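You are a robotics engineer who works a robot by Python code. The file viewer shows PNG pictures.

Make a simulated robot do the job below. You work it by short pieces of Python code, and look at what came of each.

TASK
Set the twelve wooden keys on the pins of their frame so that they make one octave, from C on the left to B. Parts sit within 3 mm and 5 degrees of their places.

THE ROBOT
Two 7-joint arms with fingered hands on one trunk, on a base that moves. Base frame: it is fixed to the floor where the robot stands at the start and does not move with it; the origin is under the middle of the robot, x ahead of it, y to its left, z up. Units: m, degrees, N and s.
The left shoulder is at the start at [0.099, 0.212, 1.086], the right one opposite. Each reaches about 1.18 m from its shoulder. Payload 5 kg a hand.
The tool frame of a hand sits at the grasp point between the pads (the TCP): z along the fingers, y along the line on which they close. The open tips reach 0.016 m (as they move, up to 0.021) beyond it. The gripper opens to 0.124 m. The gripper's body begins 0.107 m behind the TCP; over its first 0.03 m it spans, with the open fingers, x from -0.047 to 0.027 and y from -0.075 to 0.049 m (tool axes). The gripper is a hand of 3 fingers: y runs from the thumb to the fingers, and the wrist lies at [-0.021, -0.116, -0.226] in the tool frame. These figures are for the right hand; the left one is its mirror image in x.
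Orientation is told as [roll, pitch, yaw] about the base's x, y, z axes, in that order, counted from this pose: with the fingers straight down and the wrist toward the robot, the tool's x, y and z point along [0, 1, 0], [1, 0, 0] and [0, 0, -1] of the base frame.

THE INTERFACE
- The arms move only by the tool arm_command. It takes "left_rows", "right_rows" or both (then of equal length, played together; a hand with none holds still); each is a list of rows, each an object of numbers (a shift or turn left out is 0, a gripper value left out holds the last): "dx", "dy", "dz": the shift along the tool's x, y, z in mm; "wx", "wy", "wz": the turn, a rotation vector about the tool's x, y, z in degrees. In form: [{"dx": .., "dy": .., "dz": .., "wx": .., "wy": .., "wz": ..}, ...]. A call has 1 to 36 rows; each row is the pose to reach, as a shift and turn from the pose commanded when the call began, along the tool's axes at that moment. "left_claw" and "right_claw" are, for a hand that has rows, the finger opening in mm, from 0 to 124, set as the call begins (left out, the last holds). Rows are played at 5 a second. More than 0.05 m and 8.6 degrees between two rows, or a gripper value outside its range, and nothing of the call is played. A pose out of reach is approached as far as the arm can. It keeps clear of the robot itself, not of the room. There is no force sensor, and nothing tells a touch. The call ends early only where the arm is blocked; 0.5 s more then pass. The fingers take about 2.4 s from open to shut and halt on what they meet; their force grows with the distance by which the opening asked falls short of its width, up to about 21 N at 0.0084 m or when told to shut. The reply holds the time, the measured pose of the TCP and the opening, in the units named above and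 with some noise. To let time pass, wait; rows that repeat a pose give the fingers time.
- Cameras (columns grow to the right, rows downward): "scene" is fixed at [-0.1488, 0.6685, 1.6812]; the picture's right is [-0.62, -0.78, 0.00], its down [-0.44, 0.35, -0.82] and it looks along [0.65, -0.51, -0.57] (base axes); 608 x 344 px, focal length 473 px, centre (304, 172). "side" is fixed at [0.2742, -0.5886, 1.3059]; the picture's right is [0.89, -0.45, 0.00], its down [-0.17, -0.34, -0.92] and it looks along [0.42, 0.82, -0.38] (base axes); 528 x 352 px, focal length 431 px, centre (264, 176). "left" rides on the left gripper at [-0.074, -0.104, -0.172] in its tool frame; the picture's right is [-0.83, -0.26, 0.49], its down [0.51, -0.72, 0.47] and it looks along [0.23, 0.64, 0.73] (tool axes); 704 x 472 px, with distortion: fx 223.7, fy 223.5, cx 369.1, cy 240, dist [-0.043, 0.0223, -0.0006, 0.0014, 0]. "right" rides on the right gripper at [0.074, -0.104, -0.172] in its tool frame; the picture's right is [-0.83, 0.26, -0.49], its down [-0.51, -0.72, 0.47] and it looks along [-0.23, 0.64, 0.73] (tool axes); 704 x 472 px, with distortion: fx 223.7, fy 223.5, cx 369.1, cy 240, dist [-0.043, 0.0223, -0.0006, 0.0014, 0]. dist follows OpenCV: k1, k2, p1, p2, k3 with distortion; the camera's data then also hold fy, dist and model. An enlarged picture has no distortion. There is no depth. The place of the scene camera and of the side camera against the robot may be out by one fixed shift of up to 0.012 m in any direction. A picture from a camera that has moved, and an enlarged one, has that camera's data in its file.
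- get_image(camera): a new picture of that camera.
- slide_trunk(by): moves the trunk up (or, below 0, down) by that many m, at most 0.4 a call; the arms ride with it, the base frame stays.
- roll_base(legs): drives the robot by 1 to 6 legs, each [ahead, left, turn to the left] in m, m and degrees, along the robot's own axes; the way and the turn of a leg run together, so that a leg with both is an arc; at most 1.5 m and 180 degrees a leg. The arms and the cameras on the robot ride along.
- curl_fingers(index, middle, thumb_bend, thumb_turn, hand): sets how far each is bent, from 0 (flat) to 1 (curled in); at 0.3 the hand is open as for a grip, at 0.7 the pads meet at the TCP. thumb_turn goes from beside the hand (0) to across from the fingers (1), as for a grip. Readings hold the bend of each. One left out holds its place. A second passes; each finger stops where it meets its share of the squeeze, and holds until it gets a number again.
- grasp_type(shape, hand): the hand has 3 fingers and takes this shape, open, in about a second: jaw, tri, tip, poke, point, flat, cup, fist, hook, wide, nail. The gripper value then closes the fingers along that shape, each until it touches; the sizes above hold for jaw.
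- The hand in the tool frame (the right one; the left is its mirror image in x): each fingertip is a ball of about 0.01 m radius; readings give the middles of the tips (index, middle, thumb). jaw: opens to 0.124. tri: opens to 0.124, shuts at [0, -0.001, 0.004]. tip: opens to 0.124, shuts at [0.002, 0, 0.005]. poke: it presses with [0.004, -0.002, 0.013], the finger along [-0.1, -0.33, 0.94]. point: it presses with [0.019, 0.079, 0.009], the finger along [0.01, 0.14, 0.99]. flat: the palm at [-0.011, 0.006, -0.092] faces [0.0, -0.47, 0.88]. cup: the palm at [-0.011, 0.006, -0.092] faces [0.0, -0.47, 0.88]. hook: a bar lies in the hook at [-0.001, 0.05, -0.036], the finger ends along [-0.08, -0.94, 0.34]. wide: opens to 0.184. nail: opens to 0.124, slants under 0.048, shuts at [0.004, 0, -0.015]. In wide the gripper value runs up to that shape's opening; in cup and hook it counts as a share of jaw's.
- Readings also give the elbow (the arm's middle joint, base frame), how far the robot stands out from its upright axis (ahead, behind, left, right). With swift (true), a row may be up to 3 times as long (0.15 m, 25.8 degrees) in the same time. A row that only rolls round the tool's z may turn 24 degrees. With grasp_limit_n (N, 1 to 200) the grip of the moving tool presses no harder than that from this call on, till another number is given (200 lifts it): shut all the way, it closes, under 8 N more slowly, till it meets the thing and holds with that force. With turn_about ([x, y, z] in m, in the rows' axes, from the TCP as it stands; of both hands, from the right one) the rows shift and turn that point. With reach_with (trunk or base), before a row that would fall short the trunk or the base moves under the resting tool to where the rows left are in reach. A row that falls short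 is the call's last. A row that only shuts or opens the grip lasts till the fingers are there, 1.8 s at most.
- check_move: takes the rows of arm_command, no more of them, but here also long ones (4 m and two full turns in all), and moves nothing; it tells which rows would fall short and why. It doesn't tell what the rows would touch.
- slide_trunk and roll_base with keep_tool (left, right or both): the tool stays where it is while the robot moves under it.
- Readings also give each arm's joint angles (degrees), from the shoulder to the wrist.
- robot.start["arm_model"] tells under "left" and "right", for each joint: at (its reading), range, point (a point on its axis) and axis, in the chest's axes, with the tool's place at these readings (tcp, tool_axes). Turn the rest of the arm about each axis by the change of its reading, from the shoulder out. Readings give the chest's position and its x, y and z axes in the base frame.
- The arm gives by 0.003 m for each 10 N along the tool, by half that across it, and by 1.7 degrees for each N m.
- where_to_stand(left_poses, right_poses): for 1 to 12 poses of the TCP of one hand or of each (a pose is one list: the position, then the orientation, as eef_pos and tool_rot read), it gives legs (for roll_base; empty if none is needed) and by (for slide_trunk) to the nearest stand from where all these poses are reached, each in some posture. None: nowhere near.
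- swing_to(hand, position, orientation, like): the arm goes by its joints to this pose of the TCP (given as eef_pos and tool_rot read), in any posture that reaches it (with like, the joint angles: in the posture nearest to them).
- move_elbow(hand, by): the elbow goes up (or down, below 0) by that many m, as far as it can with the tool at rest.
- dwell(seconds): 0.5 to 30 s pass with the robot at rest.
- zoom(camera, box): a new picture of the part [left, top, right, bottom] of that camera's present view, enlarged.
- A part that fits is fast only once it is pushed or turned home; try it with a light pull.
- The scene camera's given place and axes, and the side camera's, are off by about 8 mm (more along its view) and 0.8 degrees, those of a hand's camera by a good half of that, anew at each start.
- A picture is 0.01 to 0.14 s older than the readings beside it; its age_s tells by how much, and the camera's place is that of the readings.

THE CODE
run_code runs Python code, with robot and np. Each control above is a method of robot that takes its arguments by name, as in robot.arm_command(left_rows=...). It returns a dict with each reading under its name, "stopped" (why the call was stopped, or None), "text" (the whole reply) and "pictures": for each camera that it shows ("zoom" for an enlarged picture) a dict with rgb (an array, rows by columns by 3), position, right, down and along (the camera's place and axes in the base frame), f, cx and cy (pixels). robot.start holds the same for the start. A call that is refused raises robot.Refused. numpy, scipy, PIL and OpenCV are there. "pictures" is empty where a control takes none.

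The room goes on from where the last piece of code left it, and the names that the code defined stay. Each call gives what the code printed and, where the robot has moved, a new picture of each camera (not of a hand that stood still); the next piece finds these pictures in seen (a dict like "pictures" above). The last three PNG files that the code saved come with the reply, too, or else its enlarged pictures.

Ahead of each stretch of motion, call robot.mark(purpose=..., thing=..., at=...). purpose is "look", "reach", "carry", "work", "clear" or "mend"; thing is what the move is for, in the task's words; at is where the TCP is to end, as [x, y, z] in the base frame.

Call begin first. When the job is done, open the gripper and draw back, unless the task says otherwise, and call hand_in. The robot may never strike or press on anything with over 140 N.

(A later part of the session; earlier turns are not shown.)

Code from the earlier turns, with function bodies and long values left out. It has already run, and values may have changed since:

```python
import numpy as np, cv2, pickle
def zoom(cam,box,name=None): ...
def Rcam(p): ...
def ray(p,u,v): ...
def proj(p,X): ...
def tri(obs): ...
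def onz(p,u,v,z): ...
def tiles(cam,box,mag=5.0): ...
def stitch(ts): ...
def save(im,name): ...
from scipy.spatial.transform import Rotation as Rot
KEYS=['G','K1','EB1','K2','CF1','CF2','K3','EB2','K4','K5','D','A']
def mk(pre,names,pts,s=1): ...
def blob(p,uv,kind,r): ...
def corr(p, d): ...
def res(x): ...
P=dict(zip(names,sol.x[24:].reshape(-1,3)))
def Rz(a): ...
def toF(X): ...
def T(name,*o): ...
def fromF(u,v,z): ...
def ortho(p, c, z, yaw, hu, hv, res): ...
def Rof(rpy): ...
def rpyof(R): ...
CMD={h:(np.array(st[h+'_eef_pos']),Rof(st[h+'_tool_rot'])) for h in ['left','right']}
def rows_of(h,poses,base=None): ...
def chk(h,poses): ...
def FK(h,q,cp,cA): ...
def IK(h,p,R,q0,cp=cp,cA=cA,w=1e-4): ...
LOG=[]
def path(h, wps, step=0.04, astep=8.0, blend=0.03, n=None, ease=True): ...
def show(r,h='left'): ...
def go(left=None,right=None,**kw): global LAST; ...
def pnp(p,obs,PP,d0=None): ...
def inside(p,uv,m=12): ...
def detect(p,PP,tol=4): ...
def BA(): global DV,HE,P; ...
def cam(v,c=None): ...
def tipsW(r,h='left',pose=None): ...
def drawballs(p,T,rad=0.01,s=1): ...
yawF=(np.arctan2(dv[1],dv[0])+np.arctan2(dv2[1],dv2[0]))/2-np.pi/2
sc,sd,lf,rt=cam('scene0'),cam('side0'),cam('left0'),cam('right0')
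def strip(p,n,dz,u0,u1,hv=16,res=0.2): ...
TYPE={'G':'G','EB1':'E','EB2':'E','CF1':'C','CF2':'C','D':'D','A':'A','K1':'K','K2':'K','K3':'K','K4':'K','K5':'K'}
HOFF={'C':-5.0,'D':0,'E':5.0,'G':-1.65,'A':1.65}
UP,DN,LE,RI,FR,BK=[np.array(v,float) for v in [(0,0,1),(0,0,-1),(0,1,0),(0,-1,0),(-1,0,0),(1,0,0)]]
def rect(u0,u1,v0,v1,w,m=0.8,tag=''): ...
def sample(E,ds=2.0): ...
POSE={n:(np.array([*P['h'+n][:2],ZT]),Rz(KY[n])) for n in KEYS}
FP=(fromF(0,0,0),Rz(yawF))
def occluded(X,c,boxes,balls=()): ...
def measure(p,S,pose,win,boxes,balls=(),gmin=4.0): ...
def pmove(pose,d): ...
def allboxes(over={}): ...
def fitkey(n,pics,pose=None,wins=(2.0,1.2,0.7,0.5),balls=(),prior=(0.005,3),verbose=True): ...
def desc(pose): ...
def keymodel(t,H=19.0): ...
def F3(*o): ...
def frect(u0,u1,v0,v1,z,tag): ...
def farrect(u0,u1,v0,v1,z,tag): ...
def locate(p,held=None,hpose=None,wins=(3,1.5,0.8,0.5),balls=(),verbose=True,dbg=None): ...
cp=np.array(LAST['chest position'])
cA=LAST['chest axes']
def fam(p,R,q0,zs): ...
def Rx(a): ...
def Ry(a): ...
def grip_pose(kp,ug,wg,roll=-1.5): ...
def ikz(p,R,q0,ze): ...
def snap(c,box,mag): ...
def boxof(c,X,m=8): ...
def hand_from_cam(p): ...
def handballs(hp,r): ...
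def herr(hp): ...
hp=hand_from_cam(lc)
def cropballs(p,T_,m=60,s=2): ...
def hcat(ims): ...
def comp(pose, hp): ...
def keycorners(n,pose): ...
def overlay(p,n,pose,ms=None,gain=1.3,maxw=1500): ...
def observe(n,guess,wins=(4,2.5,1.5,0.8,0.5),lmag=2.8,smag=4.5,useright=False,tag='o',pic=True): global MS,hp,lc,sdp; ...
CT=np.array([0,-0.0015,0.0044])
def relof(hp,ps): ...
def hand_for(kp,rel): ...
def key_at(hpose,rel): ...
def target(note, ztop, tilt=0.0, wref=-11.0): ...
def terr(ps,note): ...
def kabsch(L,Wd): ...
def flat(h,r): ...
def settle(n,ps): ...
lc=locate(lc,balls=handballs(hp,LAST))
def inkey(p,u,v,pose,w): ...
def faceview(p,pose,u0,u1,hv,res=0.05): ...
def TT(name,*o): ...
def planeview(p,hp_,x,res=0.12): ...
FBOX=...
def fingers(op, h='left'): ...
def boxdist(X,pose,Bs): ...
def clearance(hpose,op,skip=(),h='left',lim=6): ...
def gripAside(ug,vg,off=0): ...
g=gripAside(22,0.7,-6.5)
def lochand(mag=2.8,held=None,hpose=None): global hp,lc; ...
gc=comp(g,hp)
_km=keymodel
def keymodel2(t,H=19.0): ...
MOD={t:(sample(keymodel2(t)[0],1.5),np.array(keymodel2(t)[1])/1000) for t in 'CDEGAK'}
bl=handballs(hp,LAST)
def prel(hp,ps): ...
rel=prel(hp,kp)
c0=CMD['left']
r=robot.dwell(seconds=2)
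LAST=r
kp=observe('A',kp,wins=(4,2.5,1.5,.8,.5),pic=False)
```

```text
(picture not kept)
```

```python
for rr,_ in LOG: print(rr['time_s'],rr['left_gripper_width'],rr['left_bend'],(np.array(rr['left_fingertips'])*1000).round(1).tolist())
print(r['left_bend']); print(LOG[3][0]['text']); print(LOG[-2][0]['text']); print(LOG[4][0]['text'])
```

```text
3.2 0.0283 [0.61, 0.61, 0.61, 1.0] [[-8.5, 22.8, 5.3], [15.1, 23.4, 4.8], [-0.7, -24.4, 3.8]]
5.3 0.0284 [0.61, 0.61, 0.61, 1.0] [[-8.5, 22.8, 5.3], [15.1, 23.4, 4.8], [-0.7, -24.4, 3.8]]
6.6 0.0284 [0.61, 0.61, 0.61, 1.0] [[-8.5, 22.8, 5.3], [15.1, 23.4, 4.8], [-0.7, -24.4, 3.8]]
8.1 0.0064 [0.68, 0.68, 0.67, 1.0] [[-8.9, 13.4, 4.8], [16.3, 12.5, 4.7], [0.1, -16.2, 3.7]]
10.8 0.0001 [0.7, 0.71, 0.7, 1.0] [[-8.1, 7.0, 5.2], [15.0, 3.4, 4.2], [0.4, -6.5, 2.9]]
13.5 0.0268 [0.62, 0.62, 0.62, 1.0] [[-8.9, 22.2, 4.7], [16.0, 22.1, 3.9], [-0.2, -22.8, 3.0]]
14.6 0.0268 [0.62, 0.62, 0.62, 1.0] [[-8.9, 22.2, 4.7], [16.0, 22.1, 3.9], [-0.2, -22.8, 3.0]]
15.7 0.0165 [0.66, 0.65, 0.65, 1.0] [[-8.6, 17.6, 5.0], [15.0, 17.0, 3.7], [-0.6, -17.7, 3.3]]
17.0 0.0154 [0.66, 0.66, 0.65, 1.0] [[-8.9, 16.5, 5.2], [15.7, 17.6, 4.8], [-1.0, -17.2, 3.0]]
[0.66, 0.66, 0.65, 1.0]
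time_s: 8.1
left_eef_pos: [0.7163, -0.1728, 0.9107]
left_tool_rot: [0.1, -1.3, -93.0]
left_gripper_width: 0.0064
left_shape: jaw
left_bend: [0.68, 0.68, 0.67, 1.0]
left_fingertips: [[-0.0089, 0.0134, 0.0048], [0.0163, 0.0125, 0.0047], [0.0001, -0.0162, 0.0037]]
left_joint angles: [127.9, 20.7, -86.5, 90.5, 108.1, -59.2, -27.3]
left_elbow: [0.5606, 0.3454, 1.1023]
right_eef_pos: [0.6592, -0.3595, 1.1608]
right_tool_rot: [0.2, 0.0, 25.0]
right_gripper_width: 0.1237
right_shape: jaw
right_bend: [0.3, 0.3, 0.3, 0.97]
right_fingertips: [[0.0089, 0.0702, 0.0037], [-0.0163, 0.0721, 0.0054], [0.0003, -0.0718, 0.0025]]
right_joint angles: [122.8, 67.6, -45.3, 108.9, -87.9, 94.2, -163.9]
right_elbow: [0.3065, -0.6454, 1.1011]
left joints allow a turn about the tool's z of: [140.0, -180.0]
trunk travel left (down, up): [-0.275, 0.288]
robot x, y, heading: [0.0037, 0.0035, 0.2]
stands out: [0.805, 0.297, 0.424, 0.736]
chest position: [0.0836, 0.0005, 1.0955]
chest axes: [[0.8068, 0.0, -0.5908], [-0.0001, 1.0, 0.0], [0.5908, 0.0001, 0.8068]]
time_s: 15.7
left_eef_pos: [0.7106, -0.0437, 0.9322]
left_tool_rot: [-5.7, 18.0, -81.0]
left_gripper_width: 0.0165
left_shape: jaw
left_bend: [0.66, 0.65, 0.65, 1.0]
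left_fingertips: [[-0.0086, 0.0176, 0.005], [0.015, 0.017, 0.0037], [-0.0006, -0.0177, 0.0033]]
left_joint angles: [135.5, 26.5, -91.2, 92.9, 107.8, -75.1, -12.9]
left_elbow: [0.5391, 0.3916, 1.153]
right_eef_pos: [0.6601, -0.3588, 1.1597]
right_tool_rot: [0.2, 0.0, 25.0]
right_gripper_width: 0.1237
right_shape: jaw
right_bend: [0.3, 0.3, 0.3, 0.97]
right_fingertips: [[0.0089, 0.0702, 0.0037], [-0.0163, 0.0721, 0.0054], [0.0003, -0.0718, 0.0025]]
right_joint angles: [123.2, 67.6, -45.5, 108.8, -87.8, 94.2, -163.8]
right_elbow: [0.3061, -0.6429, 1.097]
left joints allow a turn about the tool's z of: [130.0, -200.0]
trunk travel left (down, up): [-0.275, 0.288]
robot x, y, heading: [0.0037, 0.0035, 0.2]
stands out: [0.804, 0.297, 0.47, 0.736]
chest position: [0.083, 0.0014, 1.0956]
chest axes: [[0.8062, 0.0, -0.5917], [-0.0001, 1.0, 0.0], [0.5917, 0.0001, 0.8062]]
time_s: 10.8
left_eef_pos: [0.731, 0.0519, 0.9713]
left_tool_rot: [0.1, -1.3, -93.0]
left_gripper_width: 0.0001
left_shape: jaw
left_bend: [0.7, 0.71, 0.7, 1.0]
left_fingertips: [[-0.0081, 0.007, 0.0052], [0.015, 0.0034, 0.0042], [0.0004, -0.0065, 0.0029]]
left_joint angles: [128.0, 41.9, -79.9, 96.2, 116.7, -71.0, -40.2]
left_elbow: [0.4774, 0.5029, 1.1073]
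right_eef_pos: [0.6601, -0.3592, 1.1598]
right_tool_rot: [0.2, 0.0, 25.0]
right_gripper_width: 0.1237
right_shape: jaw
right_bend: [0.3, 0.3, 0.3, 0.97]
right_fingertips: [[0.0089, 0.0702, 0.0037], [-0.0163, 0.0721, 0.0054], [0.0003, -0.0718, 0.0025]]
right_joint angles: [122.5, 67.8, -45.3, 109.0, -87.9, 93.9, -163.9]
right_elbow: [0.3079, -0.6456, 1.103]
left joints allow a turn about the tool's z of: [130.0, -220.0]
trunk travel left (down, up): [-0.275, 0.288]
robot x, y, heading: [0.0037, 0.0035, 0.2]
stands out: [0.82, 0.297, 0.591, 0.737]
chest position: [0.0826, 0.0001, 1.0993]
chest axes: [[0.8081, 0.0001, -0.5891], [0.0001, 1.0, 0.0002], [0.5891, -0.0002, 0.8081]]
at 19 s; pictures: none, as the robot has not moved
```

```python
print('table corner',F3((sd,268,1),(sd,268,1)) if False else '')
a=snap('side',[235,290,330,352],6); b=snap('right',[70,290,190,370],6); b=corr(b,DV['right1']); c=snap('scene',[360,180,420,225],6)
save(hcat([a['rgb'],b['rgb'],np.clip(c['rgb']*1.5,0,255).astype(np.uint8)]),'edge.png'); print(a['rgb'].shape,b['rgb'].shape)
```

```text
table corner 
(369, 569, 3) (480, 720, 3)
at 19 s; pictures: edge.png
```

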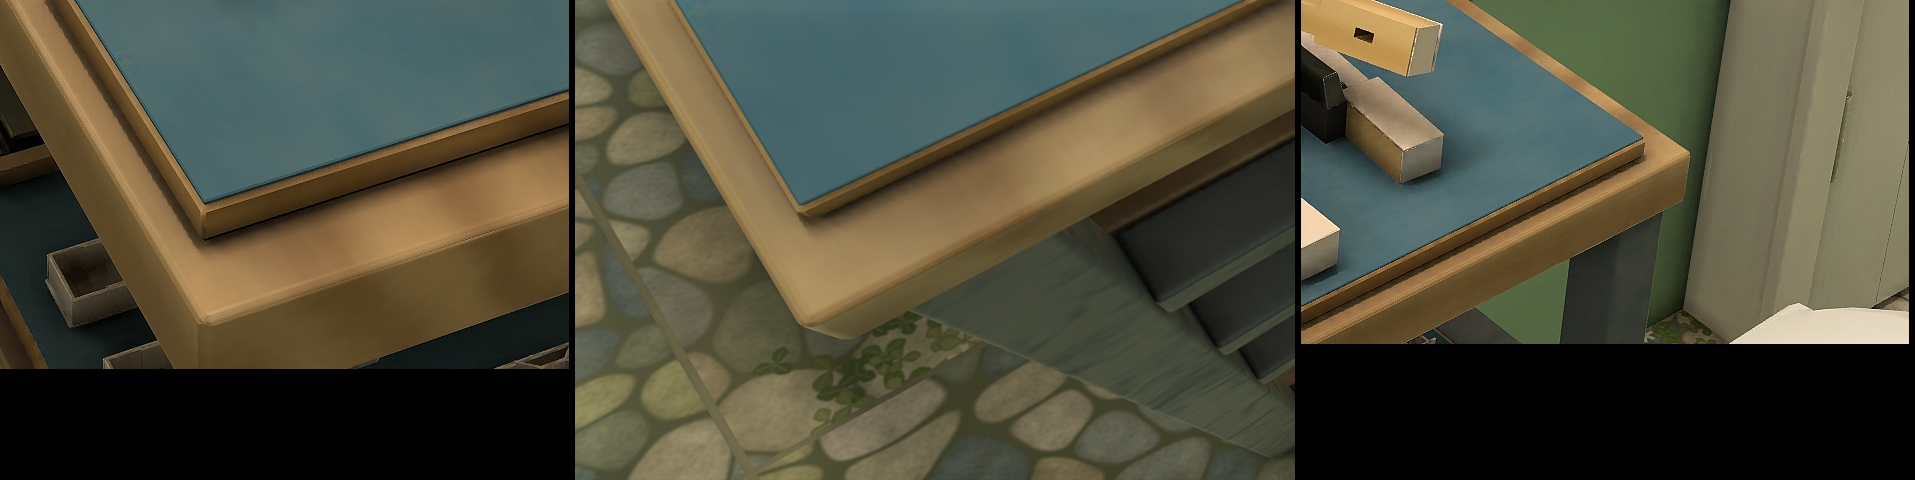

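```python
T('table corner',(a,201,323),(b,228,324),(c,388,153))
rel=prel(hp,kp)
def kpose(u,v,z,roll=0,pitch=0,yaw=0): return fromF(u,v,z),Rz(yawF+np.radians(yaw))@Ry(pitch)@Rx(roll)
lay=kpose(-108,-338-9.5,890.9+6.2+5.2,roll=90); hl=hand_for(lay,rel); print(hl[0],rpyof(hl[1]),clearance(hl,19,skip=['A']),clearance(hl,28,skip=['A']))
def headgrip(kp_,off=0,ug=-136): R=kp_[1]@Rx(-90+off)@np.diag([1.,-1,-1]); return kp_[0]+kp_[1]@np.array([ug,1.65,-8.6])/1000-R@CT,R
def rolled(a,lift=0.0):
    R=Rz(yawF)@Rx(a); zc=890.9+6.2*np.sin(np.radians(a))+9.5*np.cos(np.radians(a))+lift
    return fromF(-108,-338,zc)+R@[0,0,0.0095],R
seq=[hl,(hl[0]+[0,0,0.04],hl[1])]+[headgrip(rolled(a),10) for a in(90,70,50,30,10)]
print(chk('left',seq)['text'])
q=np.array(LAST['left_joint angles'])
for p_,R_ in seq:
    q,e=IK('left',p_,R_,q); pts=FK('left',q,cp,cA)[2]; print(p_.round(3),rpyof(R_).round(0),q.round(0),round(e,4),'elbow',pts[3].round(3),'wrist',pts[5].round(3))
```

```text
table corner [ 474.2 -200.   877.5] [-194.7 -393.9  877.5] [0.5, 0.6, 0.4]
  in hand [-22.29   8.33   6.43] [94.08  0.21  0.11]
[ 0.5862 -0.1513  0.9082] [  0.2133  -4.0752 -93.4388] {'mat': [0.8, 1.2, -1.2]} {'mat': [1.3, 1.7, -1.4]}
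every row is in reach
left fingertips at the last pose, as now bent (base frame): [[0.419, -0.146, 0.919], [0.444, -0.148, 0.92], [0.429, -0.133, 0.888]]
[ 0.586 -0.151  0.908] [  0.  -4. -93.] [127.  29. -86. 113. 100. -54. -12.] 0.0 elbow [0.533 0.413 1.099] wrist [ 0.615 -0.021  1.132]
[ 0.586 -0.151  0.948] [  0.  -4. -93.] [129.  29. -83. 112. 103. -56. -11.] 0.0 elbow [0.533 0.411 1.119] wrist [ 0.615 -0.021  1.172]
[ 0.428 -0.144  0.903] [  0.  10. -93.] [135.  23. -89. 130.  92. -62.  15.] 0.0 elbow [0.548 0.362 1.162] wrist [ 0.454 -0.071  1.152]
[ 0.428 -0.142  0.906] [  0. -10. -93.] [126.  34. -86. 136.  84. -46.  12.] 0.0 elbow [0.515 0.448 1.093] wrist [0.458 0.009 1.115]
[ 0.428 -0.14   0.908] [  0. -30. -93.] [115.  43. -85. 139.  80. -28.   3.] 0.0 elbow [0.465 0.513 1.022] wrist [0.462 0.071 1.052]
[ 0.428 -0.138  0.908] [  0. -50. -93.] [ 91.  47. -72. 138.  99. -16. -31.] 0.0002 elbow [0.392 0.539 0.899] wrist [0.465 0.107 0.971]
[ 0.428 -0.136  0.905] [  0. -70. -93.] [ 55.  35. -44. 133. 124. -30. -69.] 0.0001 elbow [0.255 0.468 0.717] wrist [0.465 0.114 0.88 ]
at 19 s; pictures: scene, side
```

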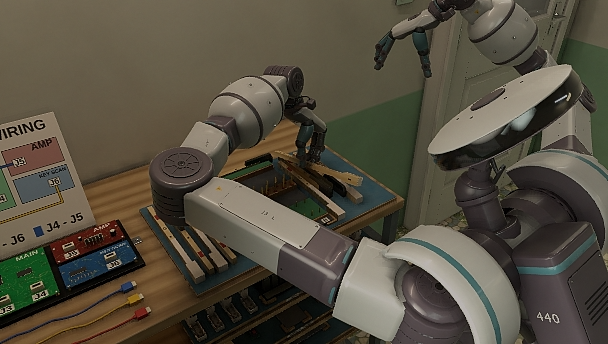

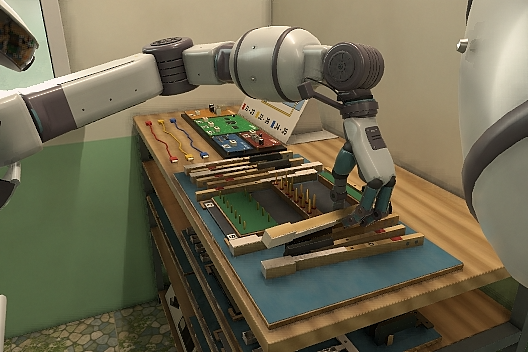

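```python
UH=-116
def rolled(a,lift=0.0,vc=-338):
    R=Rz(yawF)@Rx(a); zc=890.9+6.2*np.sin(np.radians(a))+9.5*np.cos(np.radians(a))+lift
    return fromF(UH,vc,zc)+R@[0,0,0.0095],R
def headgrip(kp_,off=0,cone=20,ug=-137,vg=1.65):
    R=kp_[1]@Rx(-90+off)@Ry(-cone)@np.diag([1.,-1,-1]); return kp_[0]+kp_[1]@np.array([ug,vg,-8.6])/1000-R@(CT+[0.003,0,0]),R
def tabledist(X):
    f=np.array([toF(x) for x in np.atleast_2d(X)]); return np.hypot(np.maximum(-195-f[:,0],0),np.maximum(f[:,2]-891,0))
for cone in (15,25):
    seq=[headgrip(rolled(a),6,cone) for a in(90,75,60,45,30,15)]
    print(chk('left',[hl]+seq)['text'].split('\n')[0]); q=np.array([135,23,-89,130,92,-62,15.])
    for p_,R_ in seq:
        q,e=IK('left',p_,R_,q); pts=FK('left',q,cp,cA)[2]; C,rad,k=fingers(22)
        print(p_.round(3),rpyof(R_).round(0),q.round(0),'elbow',pts[3].round(2),'wrist',pts[5].round(2),'dist el/fore/wrist/palm/fing',tabledist([pts[3],0.4*pts[3]+0.6*pts[5],pts[5],p_+R_@[0.02,-0.04,-0.12]]).round(0),(tabledist(C@R_.T+p_)-rad*1000).min().round(0))
    kp_=rolled(90); g=seq[0]; print((((fingers(21)[0][[0,18,36]]@g[1].T+g[0])-kp_[0])@kp_[1]*1000).round(1))
```

```text
left hand would fall short: row 4, 5, 6, 7 (row 4: joint 4 at its end (1 is at the shoulder); short by 0.004 m and 16.0 degrees; another posture of the arm reaches the last pose; with reach_with the robot looks for a place from which the rows are in reach)
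[ 0.415 -0.143  0.902] [ 15.   6. -93.] [135.  22. -89. 139.  73. -63.  25.] elbow [0.55 0.36 1.17] wrist [ 0.38 -0.05  1.14] dist el/fore/wrist/palm/fing [275. 264. 271. 154.] 37.0
[ 0.415 -0.142  0.905] [ 15.  -9. -93.] [127.  31. -87. 144.  61. -54.  26.] elbow [0.53 0.43 1.1 ] wrist [0.39 0.01 1.11] dist el/fore/wrist/palm/fing [210. 224. 244. 147.] 39.0
[ 0.415 -0.141  0.907] [ 15. -24. -93.] [115.  39. -82. 144.  61. -41.  17.] elbow [0.48 0.49 1.02] wrist [0.41 0.05 1.08] dist el/fore/wrist/palm/fing [132. 171. 199. 132.] 41.0
[ 0.415 -0.139  0.907] [ 15. -39. -93.] [ 98.  46. -76. 144.  58. -25.   7.] elbow [0.42 0.53 0.93] wrist [0.42 0.09 1.01] dist el/fore/wrist/palm/fing [104. 119. 139. 113.] 44.0
[ 0.415 -0.138  0.907] [ 15. -54. -93.] [ 79.  47. -67. 144.  50. -12.   2.] elbow [0.35 0.54 0.85] wrist [0.41 0.11 0.95] dist el/fore/wrist/palm/fing [170. 121. 102.  92.] 46.0
[ 0.415 -0.137  0.906] [ 15. -69. -93.] [ 68.  47. -66. 141.  46.   3.  -2.] elbow [0.3  0.54 0.8 ] wrist [0.39 0.12 0.88] dist el/fore/wrist/palm/fing [221. 148.  99.  77.] 47.0
[[-148.    -4.2   11.7]
 [-125.     2.2   12.6]
 [-141.2    3.1  -27.9]]
left hand would fall short: row 3, 4, 5, 6, 7 (row 3: joint 4 at its end (1 is at the shoulder); short by 0.003 m and 14.0 degrees; the last pose is in reach with the trunk moved by 0.05 m; with reach_with the robot looks for a place from which the rows are in reach)
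[ 0.414 -0.143  0.901] [ 25.   6. -93.] [135.  20. -90. 143.  62. -69.  28.] elbow [0.55 0.34 1.17] wrist [ 0.34 -0.05  1.13] dist el/fore/wrist/palm/fing [275. 262. 278. 162.] 37.0
[ 0.415 -0.142  0.904] [ 25.  -9. -93.] [125.  28. -84. 144.  60. -61.  23.] elbow [0.54 0.41 1.09] wrist [ 0.38 -0.01  1.12] dist el/fore/wrist/palm/fing [198. 223. 253. 155.] 38.0
[ 0.415 -0.141  0.906] [ 25. -24. -93.] [109.  37. -76. 144.  61. -47.  10.] elbow [0.49 0.47 0.98] wrist [0.41 0.05 1.08] dist el/fore/wrist/palm/fing [ 97. 160. 202. 142.] 41.0
[ 0.415 -0.139  0.907] [ 25. -39. -93.] [ 88.  44. -68. 144.  59. -27.  -5.] elbow [0.4  0.52 0.88] wrist [0.42 0.1  1.  ] dist el/fore/wrist/palm/fing [120. 108. 129. 125.] 45.0
[ 0.415 -0.138  0.907] [ 25. -54. -93.] [ 66.  44. -58. 144.  55. -13. -16.] elbow [0.3  0.52 0.78] wrist [0.39 0.11 0.92] dist el/fore/wrist/palm/fing [218. 147. 103. 109.] 47.0
[ 0.415 -0.137  0.905] [ 25. -69. -93.] [ 50.  40. -52. 144.  51.  -5. -21.] elbow [0.21 0.5  0.72] wrist [0.36 0.11 0.87] dist el/fore/wrist/palm/fing [301. 200. 133.  97.] 48.0
[[-147.2   -6.    11.5]
 [-125.7    4.3   12.8]
 [-141.     2.4  -27.9]]
at 19 s; pictures: scene, side
```

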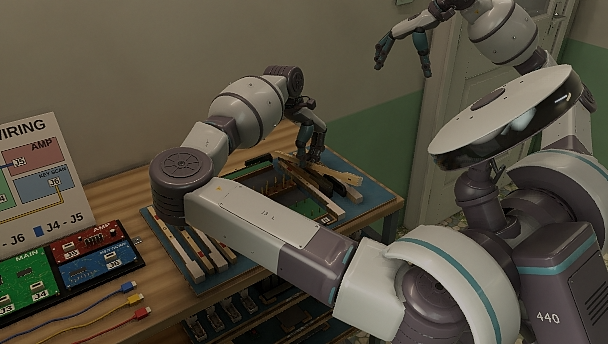

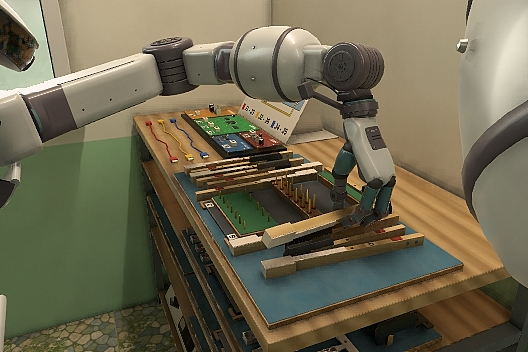

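```python
lay=kpose(UH,-338-9.5,890.9+6.2+6.6,roll=90); hl=comp(hand_for(lay,rel),hp); c0=CMD['left']
Rm=c0[1]@Rot.from_rotvec(0.25*Rot.from_matrix(c0[1].T@hl[1]).as_rotvec()).as_matrix()
pl=path('left',[(c0[0]+[-0.005,-0.01,0.012],Rm),(np.array([*hl[0][:2],0.952]),hl[1]),(hl[0]+[0,0,0.012],hl[1])],step=0.02,astep=4,blend=0.03)
def keyclear(n,kp_):
    B=MOD[TYPE[n]][1]; X=np.array([[u,b[j][1],b[k][2]] for b in B for u in np.linspace(b[0][0],b[1][0],40) for j in(0,1) for k in(0,1)])@kp_[1].T+kp_[0]
    d={m:round(float(boxdist(X,POSE[m],MOD[TYPE[m]][1]).min()*1000),1) for m in KEYS if m!=n}; d['frame']=round(float(boxdist(X,FP,FBOX).min()*1000),1); d['mat']=round(float(X[:,2].min()*1000-890.9),1)
    d['pins']=round(float(min(boxdist(np.array([P[m]-[0,0,dz] for dz in(0,.005,.01,.015)]),kp_,B).min() for m in P if m[0] in 'bf')*1000),1)
    m=min(d,key=d.get); return m,d[m]
print(len(pl),[keyclear('A',key_at(p_,rel)) for p_ in pl])
robot.mark(purpose='mend',thing='wooden key A',at=hl[0].round(4).tolist())
r=go(left=pl)
kp=observe('A',key_at(CMD['left'],rel),wins=(6,4,2.5,1.5,.8,.5))
```

```text
13 [('K4', 14.9), ('K4', 19.5), ('K5', 22.8), ('K5', 21.5), ('K5', 23.3), ('K5', 21.9), ('K5', 26.3), ('D', 29.0), ('D', 31.0), ('D', 40.0), ('mat', 34.9), ('mat', 22.4), ('mat', 16.6)]
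t 21.9 stop None | pos [0.5781, -0.1515, 0.9223] rot [0.1, -4.0, -93.7] w 0.0144
  err mm [ 0.6 -0.6 -0.3] deg [ 0.23 -0.07 -0.07] elbow [0.5359, 0.415, 1.1016] q [128.5, 29.2, -85.4, 114.2, 100.9, -53.8, -10.6]
  tips [[-9.3, 15.5, 5.6], [15.7, 17.6, 4.8], [-0.4, -16.7, 3.2]] chest [0.0838, 0.0004, 1.0957] base [0.0038, 0.0035, 0.2]
locate n 285 tips 0 med 0.15 moved mm [-0.66  1.76 -0.25] deg [-0.16  0.03  0.03]
hand-cmd mm [ 0.22 -0.12 -0.83] deg [ 0.02 -0.04 -0.18]
A n/med px [(165, 0.11), (405, 0.1)]
  KEY hole uvz [-116.24 -347.4   915.75] roll 90.05 pitch 0.07 yaw -0.54
  in hand [-22.08   8.14   6.47] [94.25  0.24 -0.08]
  tips in key [[12.8, 1.5, 7.3], [37.8, 2.5, 9.2], [21.6, 1.5, -25.1]]
at 22 s; pictures: scene, left, side, o_l.png, o_s.png
```

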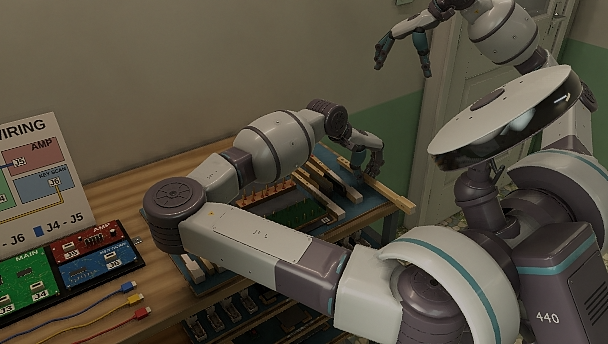

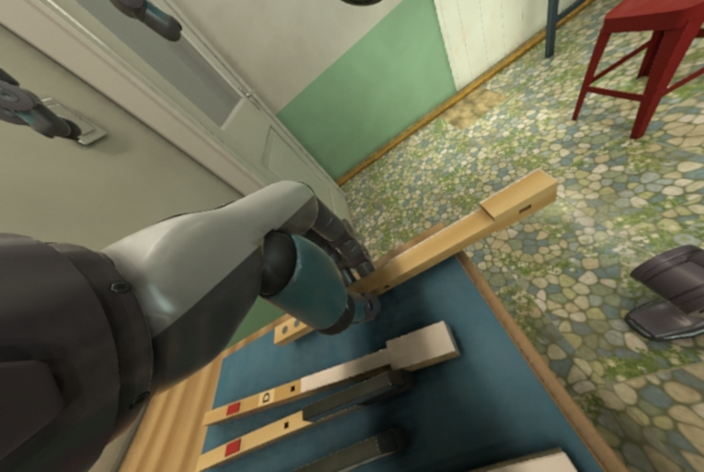

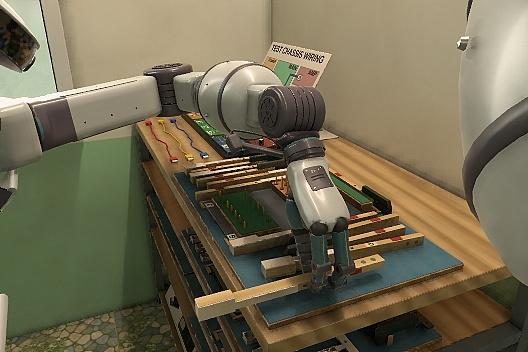

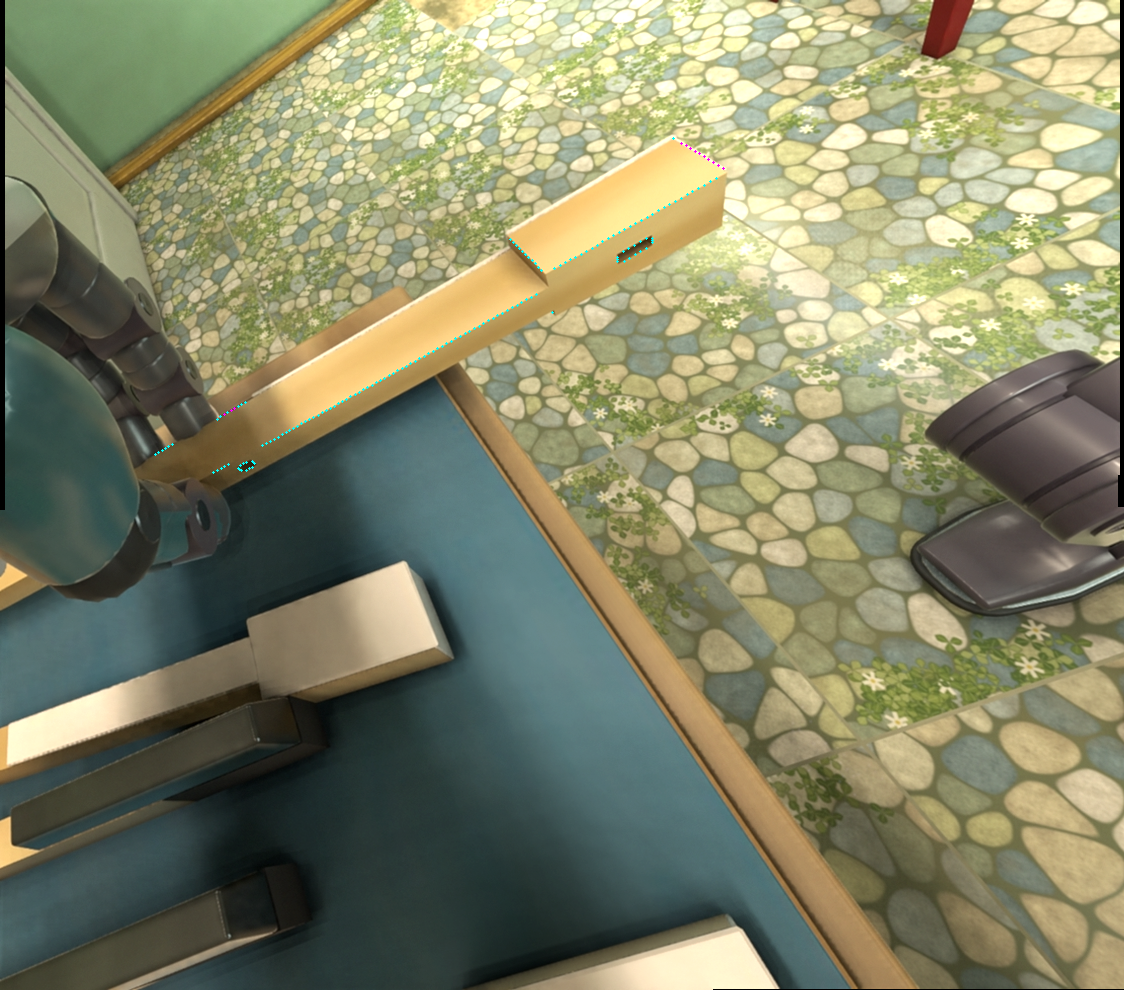

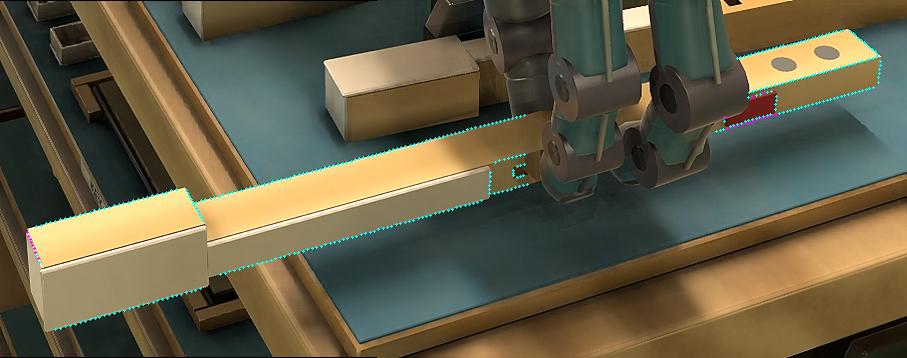

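```python
rel=relof(hp,kp); g=comp(hand_for(kpose(UH,-347.5,890.9+6.2+6.0,roll=90),rel),hp)
go(left=path('left',[g],step=0.006))
r=go(left=[g],left_claw=30)
lochand(held='A',hpose=kpose(UH,-347.5,897.1,roll=90))
kp=observe('A',kpose(UH,-347.5,897.1,roll=90),wins=(4,2.5,1.5,.8,.5)); POSE['A']=kp
```

```text
t 23.1 stop None | pos [0.5786, -0.1509, 0.9101] rot [0.1, -4.3, -93.2] w 0.0146
  err mm [ 0.9 -0.1  0.2] deg [-0.01  0.02 -0.11] elbow [0.5313, 0.4157, 1.0993] q [127.8, 29.4, -86.6, 114.4, 99.6, -52.6, -10.2]
  tips [[-9.3, 15.5, 5.6], [15.7, 17.6, 4.8], [-0.4, -16.7, 3.2]] chest [0.0836, -0.0008, 1.0975] base [0.0037, 0.0035, 0.2]
t 24.8 stop None | pos [0.5768, -0.1511, 0.9107] rot [0.1, -4.3, -93.2] w 0.0304
  err mm [-0.9 -0.3  0.8] deg [-0.01  0.02 -0.11] elbow [0.5313, 0.4157, 1.0993] q [127.9, 29.4, -86.6, 114.4, 99.7, -52.7, -10.2]
  tips [[-8.6, 24.8, 5.3], [15.9, 24.2, 4.9], [-0.3, -26.9, 4.3]] chest [0.0834, -0.0007, 1.0975] base [0.0037, 0.0035, 0.2]
locate n 253 tips 0 med 0.14 moved mm [-0.32  1.46 -0.65] deg [-0.22  0.11 -0.  ]
hand-cmd mm [-0.06  0.03  1.  ] deg [-0.07  0.04 -0.21]
locate n 252 tips 0 med 0.14 moved mm [-0.22  1.52 -0.56] deg [-0.23  0.15 -0.01]
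hand-cmd mm [-0.1   0.05  1.07] deg [-0.08  0.08 -0.21]
A n/med px [(202, 0.17), (404, 0.11)]
  KEY hole uvz [-115.7  -348.3   897.11] roll 89.84 pitch -0.01 yaw 1.16
  in hand [-21.46   8.51  14.46] [94.19 -0.01  1.12]
  tips in key [[12.5, 10.3, 15.8], [37.0, 10.7, 15.7], [21.8, 7.6, -35.6]]
at 25 s; pictures: scene, left, side, o_l.png, o_s.png
```

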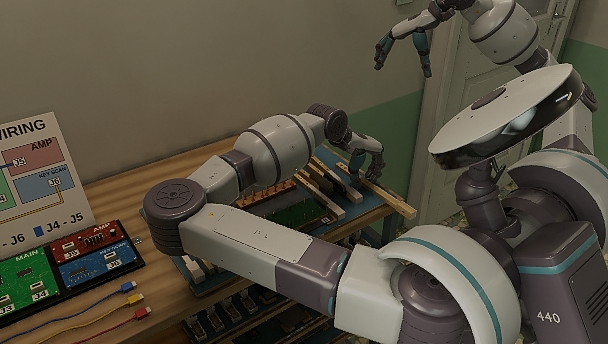

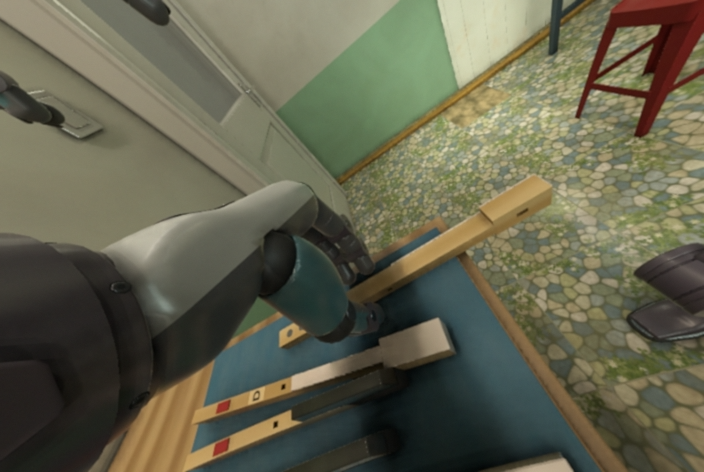

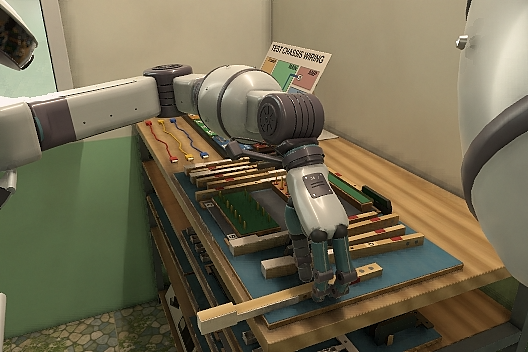

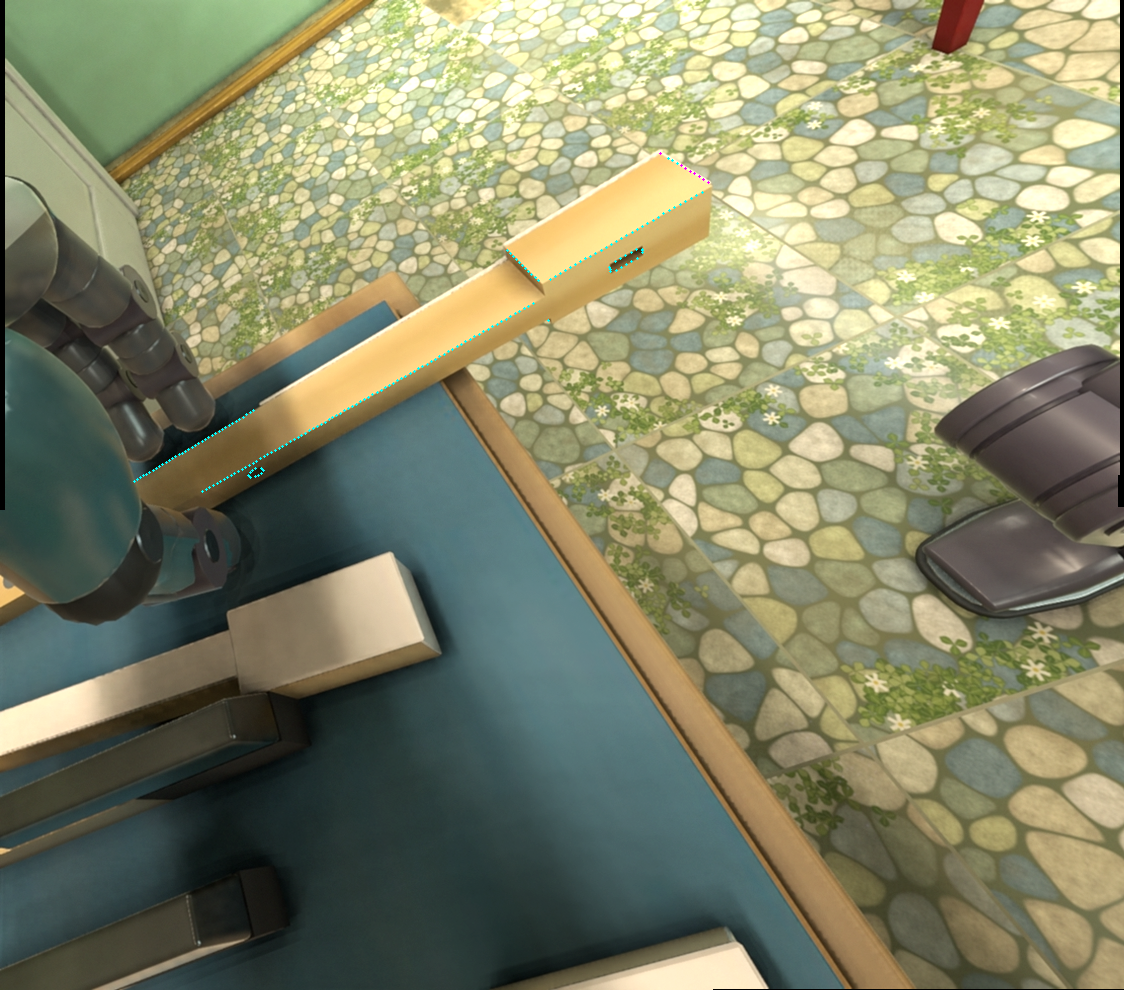

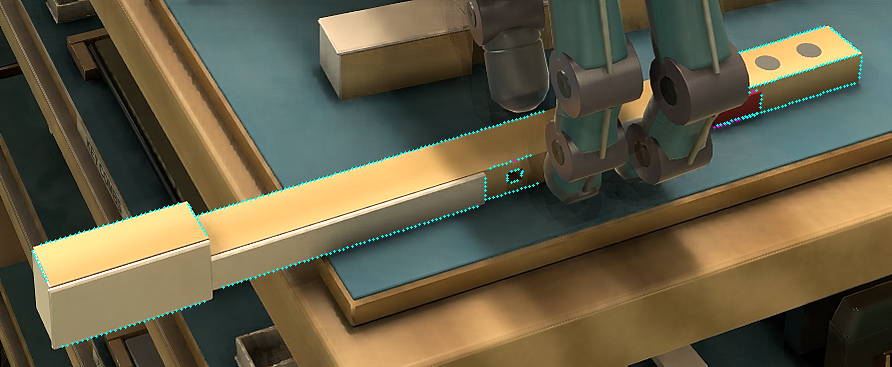

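```python
def keymodel3(t):
    E,B=keymodel2(t); E2=[]
    for a,b,n,tag in E:
        if tag=='hv' and a[0]<-150: a=(-159.2,*a[1:]); b=(-159.2,*b[1:])
        E2.append((a,b,n,tag))
    return E2,B
MOD={t:(sample(keymodel3(t)[0],1.5),np.array(keymodel3(t)[1])/1000) for t in 'CDEGAK'}
robot.mark(purpose='mend',thing='wooden key A',at=headgrip(POSE['A'],6,10)[0].round(4).tolist())
r=robot.slide_trunk(by=0.13); LAST=r; print(r['text'])
for h in('left','right'): CMD[h]=(CMD[h][0]+[0,0,0.13],CMD[h][1])
show(r); show(r,'right')
```

```text
time_s: 26.9
left_eef_pos: [0.5773, -0.1508, 1.0391]
left_tool_rot: [0.3, -4.4, -93.2]
left_gripper_width: 0.0293
left_shape: jaw
left_bend: [0.6, 0.6, 0.61, 1.0]
left_fingertips: [[-0.0086, 0.0248, 0.0053], [0.0159, 0.0242, 0.0049], [-0.0003, -0.0269, 0.0043]]
left_joint angles: [99.4, 23.3, -61.0, 111.6, 87.2, -74.7, -11.5]
left_elbow: [0.5074, 0.3713, 1.0728]
right_eef_pos: [0.6603, -0.3594, 1.2894]
right_tool_rot: [0.0, 0.1, 25.1]
right_gripper_width: 0.1237
right_shape: jaw
right_bend: [0.3, 0.3, 0.3, 0.97]
right_fingertips: [[0.0089, 0.0702, 0.0037], [-0.0163, 0.0721, 0.0054], [0.0003, -0.0718, 0.0025]]
right_joint angles: [108.8, 61.0, -34.3, 105.7, -93.5, 100.7, -165.3]
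right_elbow: [0.3299, -0.6192, 1.1958]
trunk travel left (down, up): [-0.405, 0.158]
robot x, y, heading: [0.0038, 0.0035, 0.2]
stands out: [0.759, 0.269, 0.458, 0.715]
chest position: [0.0611, -0.0, 1.2199]
chest axes: [[0.8715, 0.0, -0.4905], [0.0, 1.0, -0.0001], [0.4905, 0.0001, 0.8715]]
t 26.9 stop None | pos [0.5773, -0.1508, 1.0391] rot [0.3, -4.4, -93.2] w 0.0293
  err mm [-0.4 -0.  -0.8] deg [-0.12 -0.17 -0.1 ] elbow [0.5074, 0.3713, 1.0728] q [99.4, 23.3, -61.0, 111.6, 87.2, -74.7, -11.5]
  tips [[-8.6, 24.8, 5.3], [15.9, 24.2, 4.9], [-0.3, -26.9, 4.3]] chest [0.0611, -0.0, 1.2199] base [0.0038, 0.0035, 0.2]
t 26.9 stop None | pos [0.6603, -0.3594, 1.2894] rot [0.0, 0.1, 25.1] w 0.1237
  err mm [ 0.3  0.6 -0.6] deg [-0.04  0.09  0.1 ] elbow [0.3299, -0.6192, 1.1958] q [108.8, 61.0, -34.3, 105.7, -93.5, 100.7, -165.3]
  tips [[8.9, 70.2, 3.7], [-16.3, 72.1, 5.4], [0.3, -71.8, 2.5]] chest [0.0611, -0.0, 1.2199] base [0.0038, 0.0035, 0.2]
at 27 s; pictures: scene, right, left, side
```

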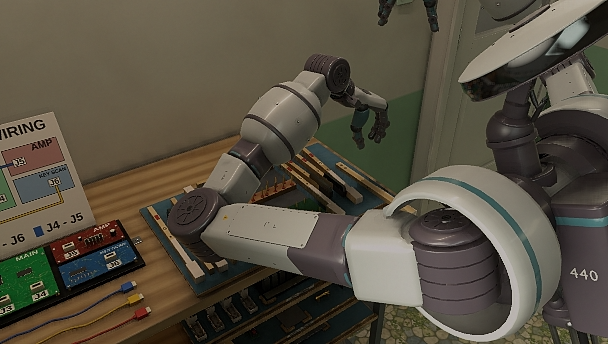

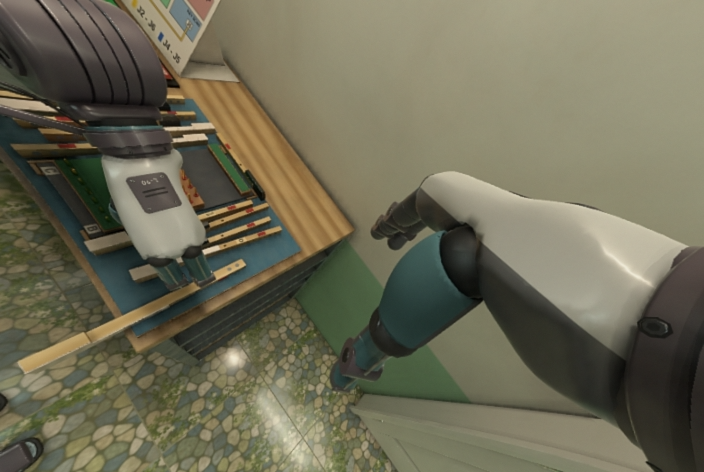

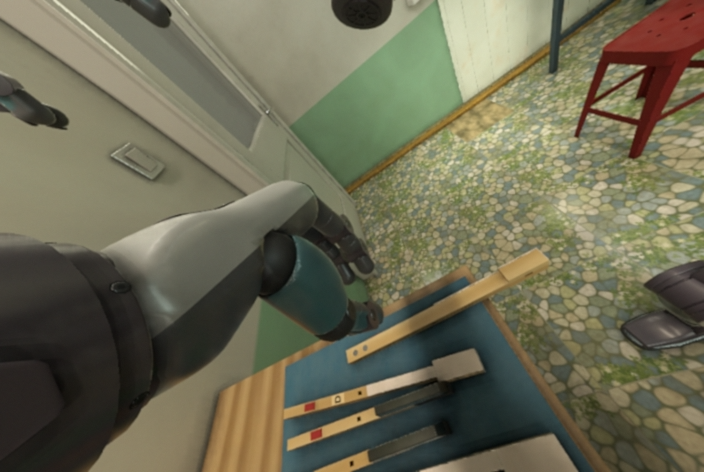

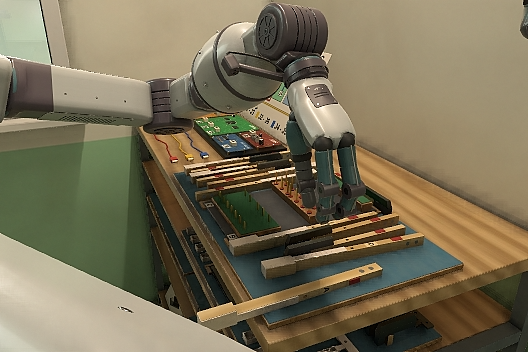

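```python
cp=np.array(LAST['chest position']); cA=LAST['chest axes']
POSE['A']=(np.array([*kp[0][:2],0.8971]),Rz(np.arctan2(kp[1][1,0],kp[1][0,0]))@Rx(90)); A0=POSE['A']; edge=A0[0]+A0[1]@[0,-0.0062,-0.019]
def rolled(a,lift=0.0):
    R=A0[1]@Rx(a-90); return edge-R@[0,-0.0062,-0.019]+[0,0,lift/1000],R
g=headgrip(rolled(90),7,10,ug=-136,vg=2.2); print((((fingers(21)[0][[0,18,36]]@g[1].T+g[0])-A0[0])@A0[1]*1000).round(1))
pre=(g[0]-g[1][:,2]*0.03,g[1]); seq=[pre]+[headgrip(rolled(a),7,10,ug=-136,vg=2.2) for a in(90,75,60,45,30,15,8)]
print(chk('left',seq)['text'].split('\n')[0]); q=np.array(LAST['left_joint angles'])
for p_,R_ in seq:
    q,e=IK('left',p_,R_,q,cp,cA); pts=FK('left',q,cp,cA)[2]
    print(p_.round(3),rpyof(R_).round(0),q.round(0),'elbow',pts[3].round(2),'wrist',pts[5].round(2),tabledist([pts[3],0.4*pts[3]+0.6*pts[5],pts[5],p_+R_@[0.02,-0.04,-0.12]]).round(0))
r=go(left=path('left',[(np.array([0.47,-0.147,1.0]),g[1]),pre],step=0.035,astep=6),left_claw=34)
lochand()
save(lc['rgb'],'x.png')
```

```text
[[-147.3   -3.    11.7]
 [-123.8    1.4   12.5]
 [-140.2    4.3  -27.8]]
every row is in reach
[ 0.411 -0.151  0.932] [ 10.   7. -92.] [ 94.  20. -74. 135.  60. -84.  11.] elbow [0.5  0.34 1.02] wrist [ 0.4  -0.06  1.17] [128. 225. 292. 180.]
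[ 0.416 -0.147  0.903] [ 10.   7. -92.] [ 92.  21. -76. 134.  57. -82.   9.] elbow [0.49 0.35 1.  ] wrist [ 0.4  -0.06  1.14] [114. 203. 263. 151.]
[ 0.416 -0.144  0.906] [ 10.  -8. -92.] [ 84.  30. -72. 138.  54. -67.   5.] elbow [0.44 0.42 0.97] wrist [0.4  0.   1.11] [107. 182. 237. 144.]
[ 0.417 -0.14   0.907] [ 10. -23. -92.] [ 76.  38. -69. 139.  53. -48.  -2.] elbow [0.38 0.48 0.95] wrist [0.41 0.06 1.07] [148. 166. 197. 129.]
[ 0.417 -0.135  0.908] [ 10. -38. -92.] [ 70.  45. -70. 138.  57. -27. -10.] elbow [0.32 0.52 0.94] wrist [0.41 0.1  1.01] [198. 158. 149. 109.]
[ 0.417 -0.131  0.908] [ 10. -53. -92.] [ 52.  44. -58. 134.  93. -18. -54.] elbow [0.24 0.52 0.88] wrist [0.41 0.12 0.95] [277. 165. 103.  87.]
[ 0.417 -0.126  0.906] [ 10. -68. -92.] [ 30.  31. -36. 128. 119. -34. -87.] elbow [0.11 0.44 0.79] wrist [0.41 0.13 0.88] [401. 211.  84.  69.]
[ 0.417 -0.125  0.905] [ 10. -75. -92.] [ 25.  26. -32. 124. 126. -41. -95.] elbow [0.07 0.4  0.77] wrist [0.41 0.12 0.85] [435. 225.  84.  65.]
t 29.1 stop None | pos [0.4115, -0.1515, 0.9327] rot [10.0, 6.8, -92.3] w 0.0313
  err mm [ 0.5 -0.9  0.5] deg [-0.2   0.01 -0.13] elbow [0.5089, 0.345, 1.0404] q [97.1, 20.6, -76.8, 134.7, 61.4, -81.1, 12.2]
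  tips [[-9.9, 25.6, 5.0], [15.8, 25.9, 4.9], [-0.3, -26.9, 4.3]] chest [0.0604, -0.0003, 1.2176] base [0.0037, 0.0035, 0.2]
locate n 17 tips 0 med 0.11 moved mm [-0.35 -0.44  0.05] deg [-0.19  0.64  0.67]
hand-cmd mm [-0.77 -0.42 -0.38] deg [-0.4   0.52  0.48]
at 29 s; pictures: scene, left, side, x.png
```

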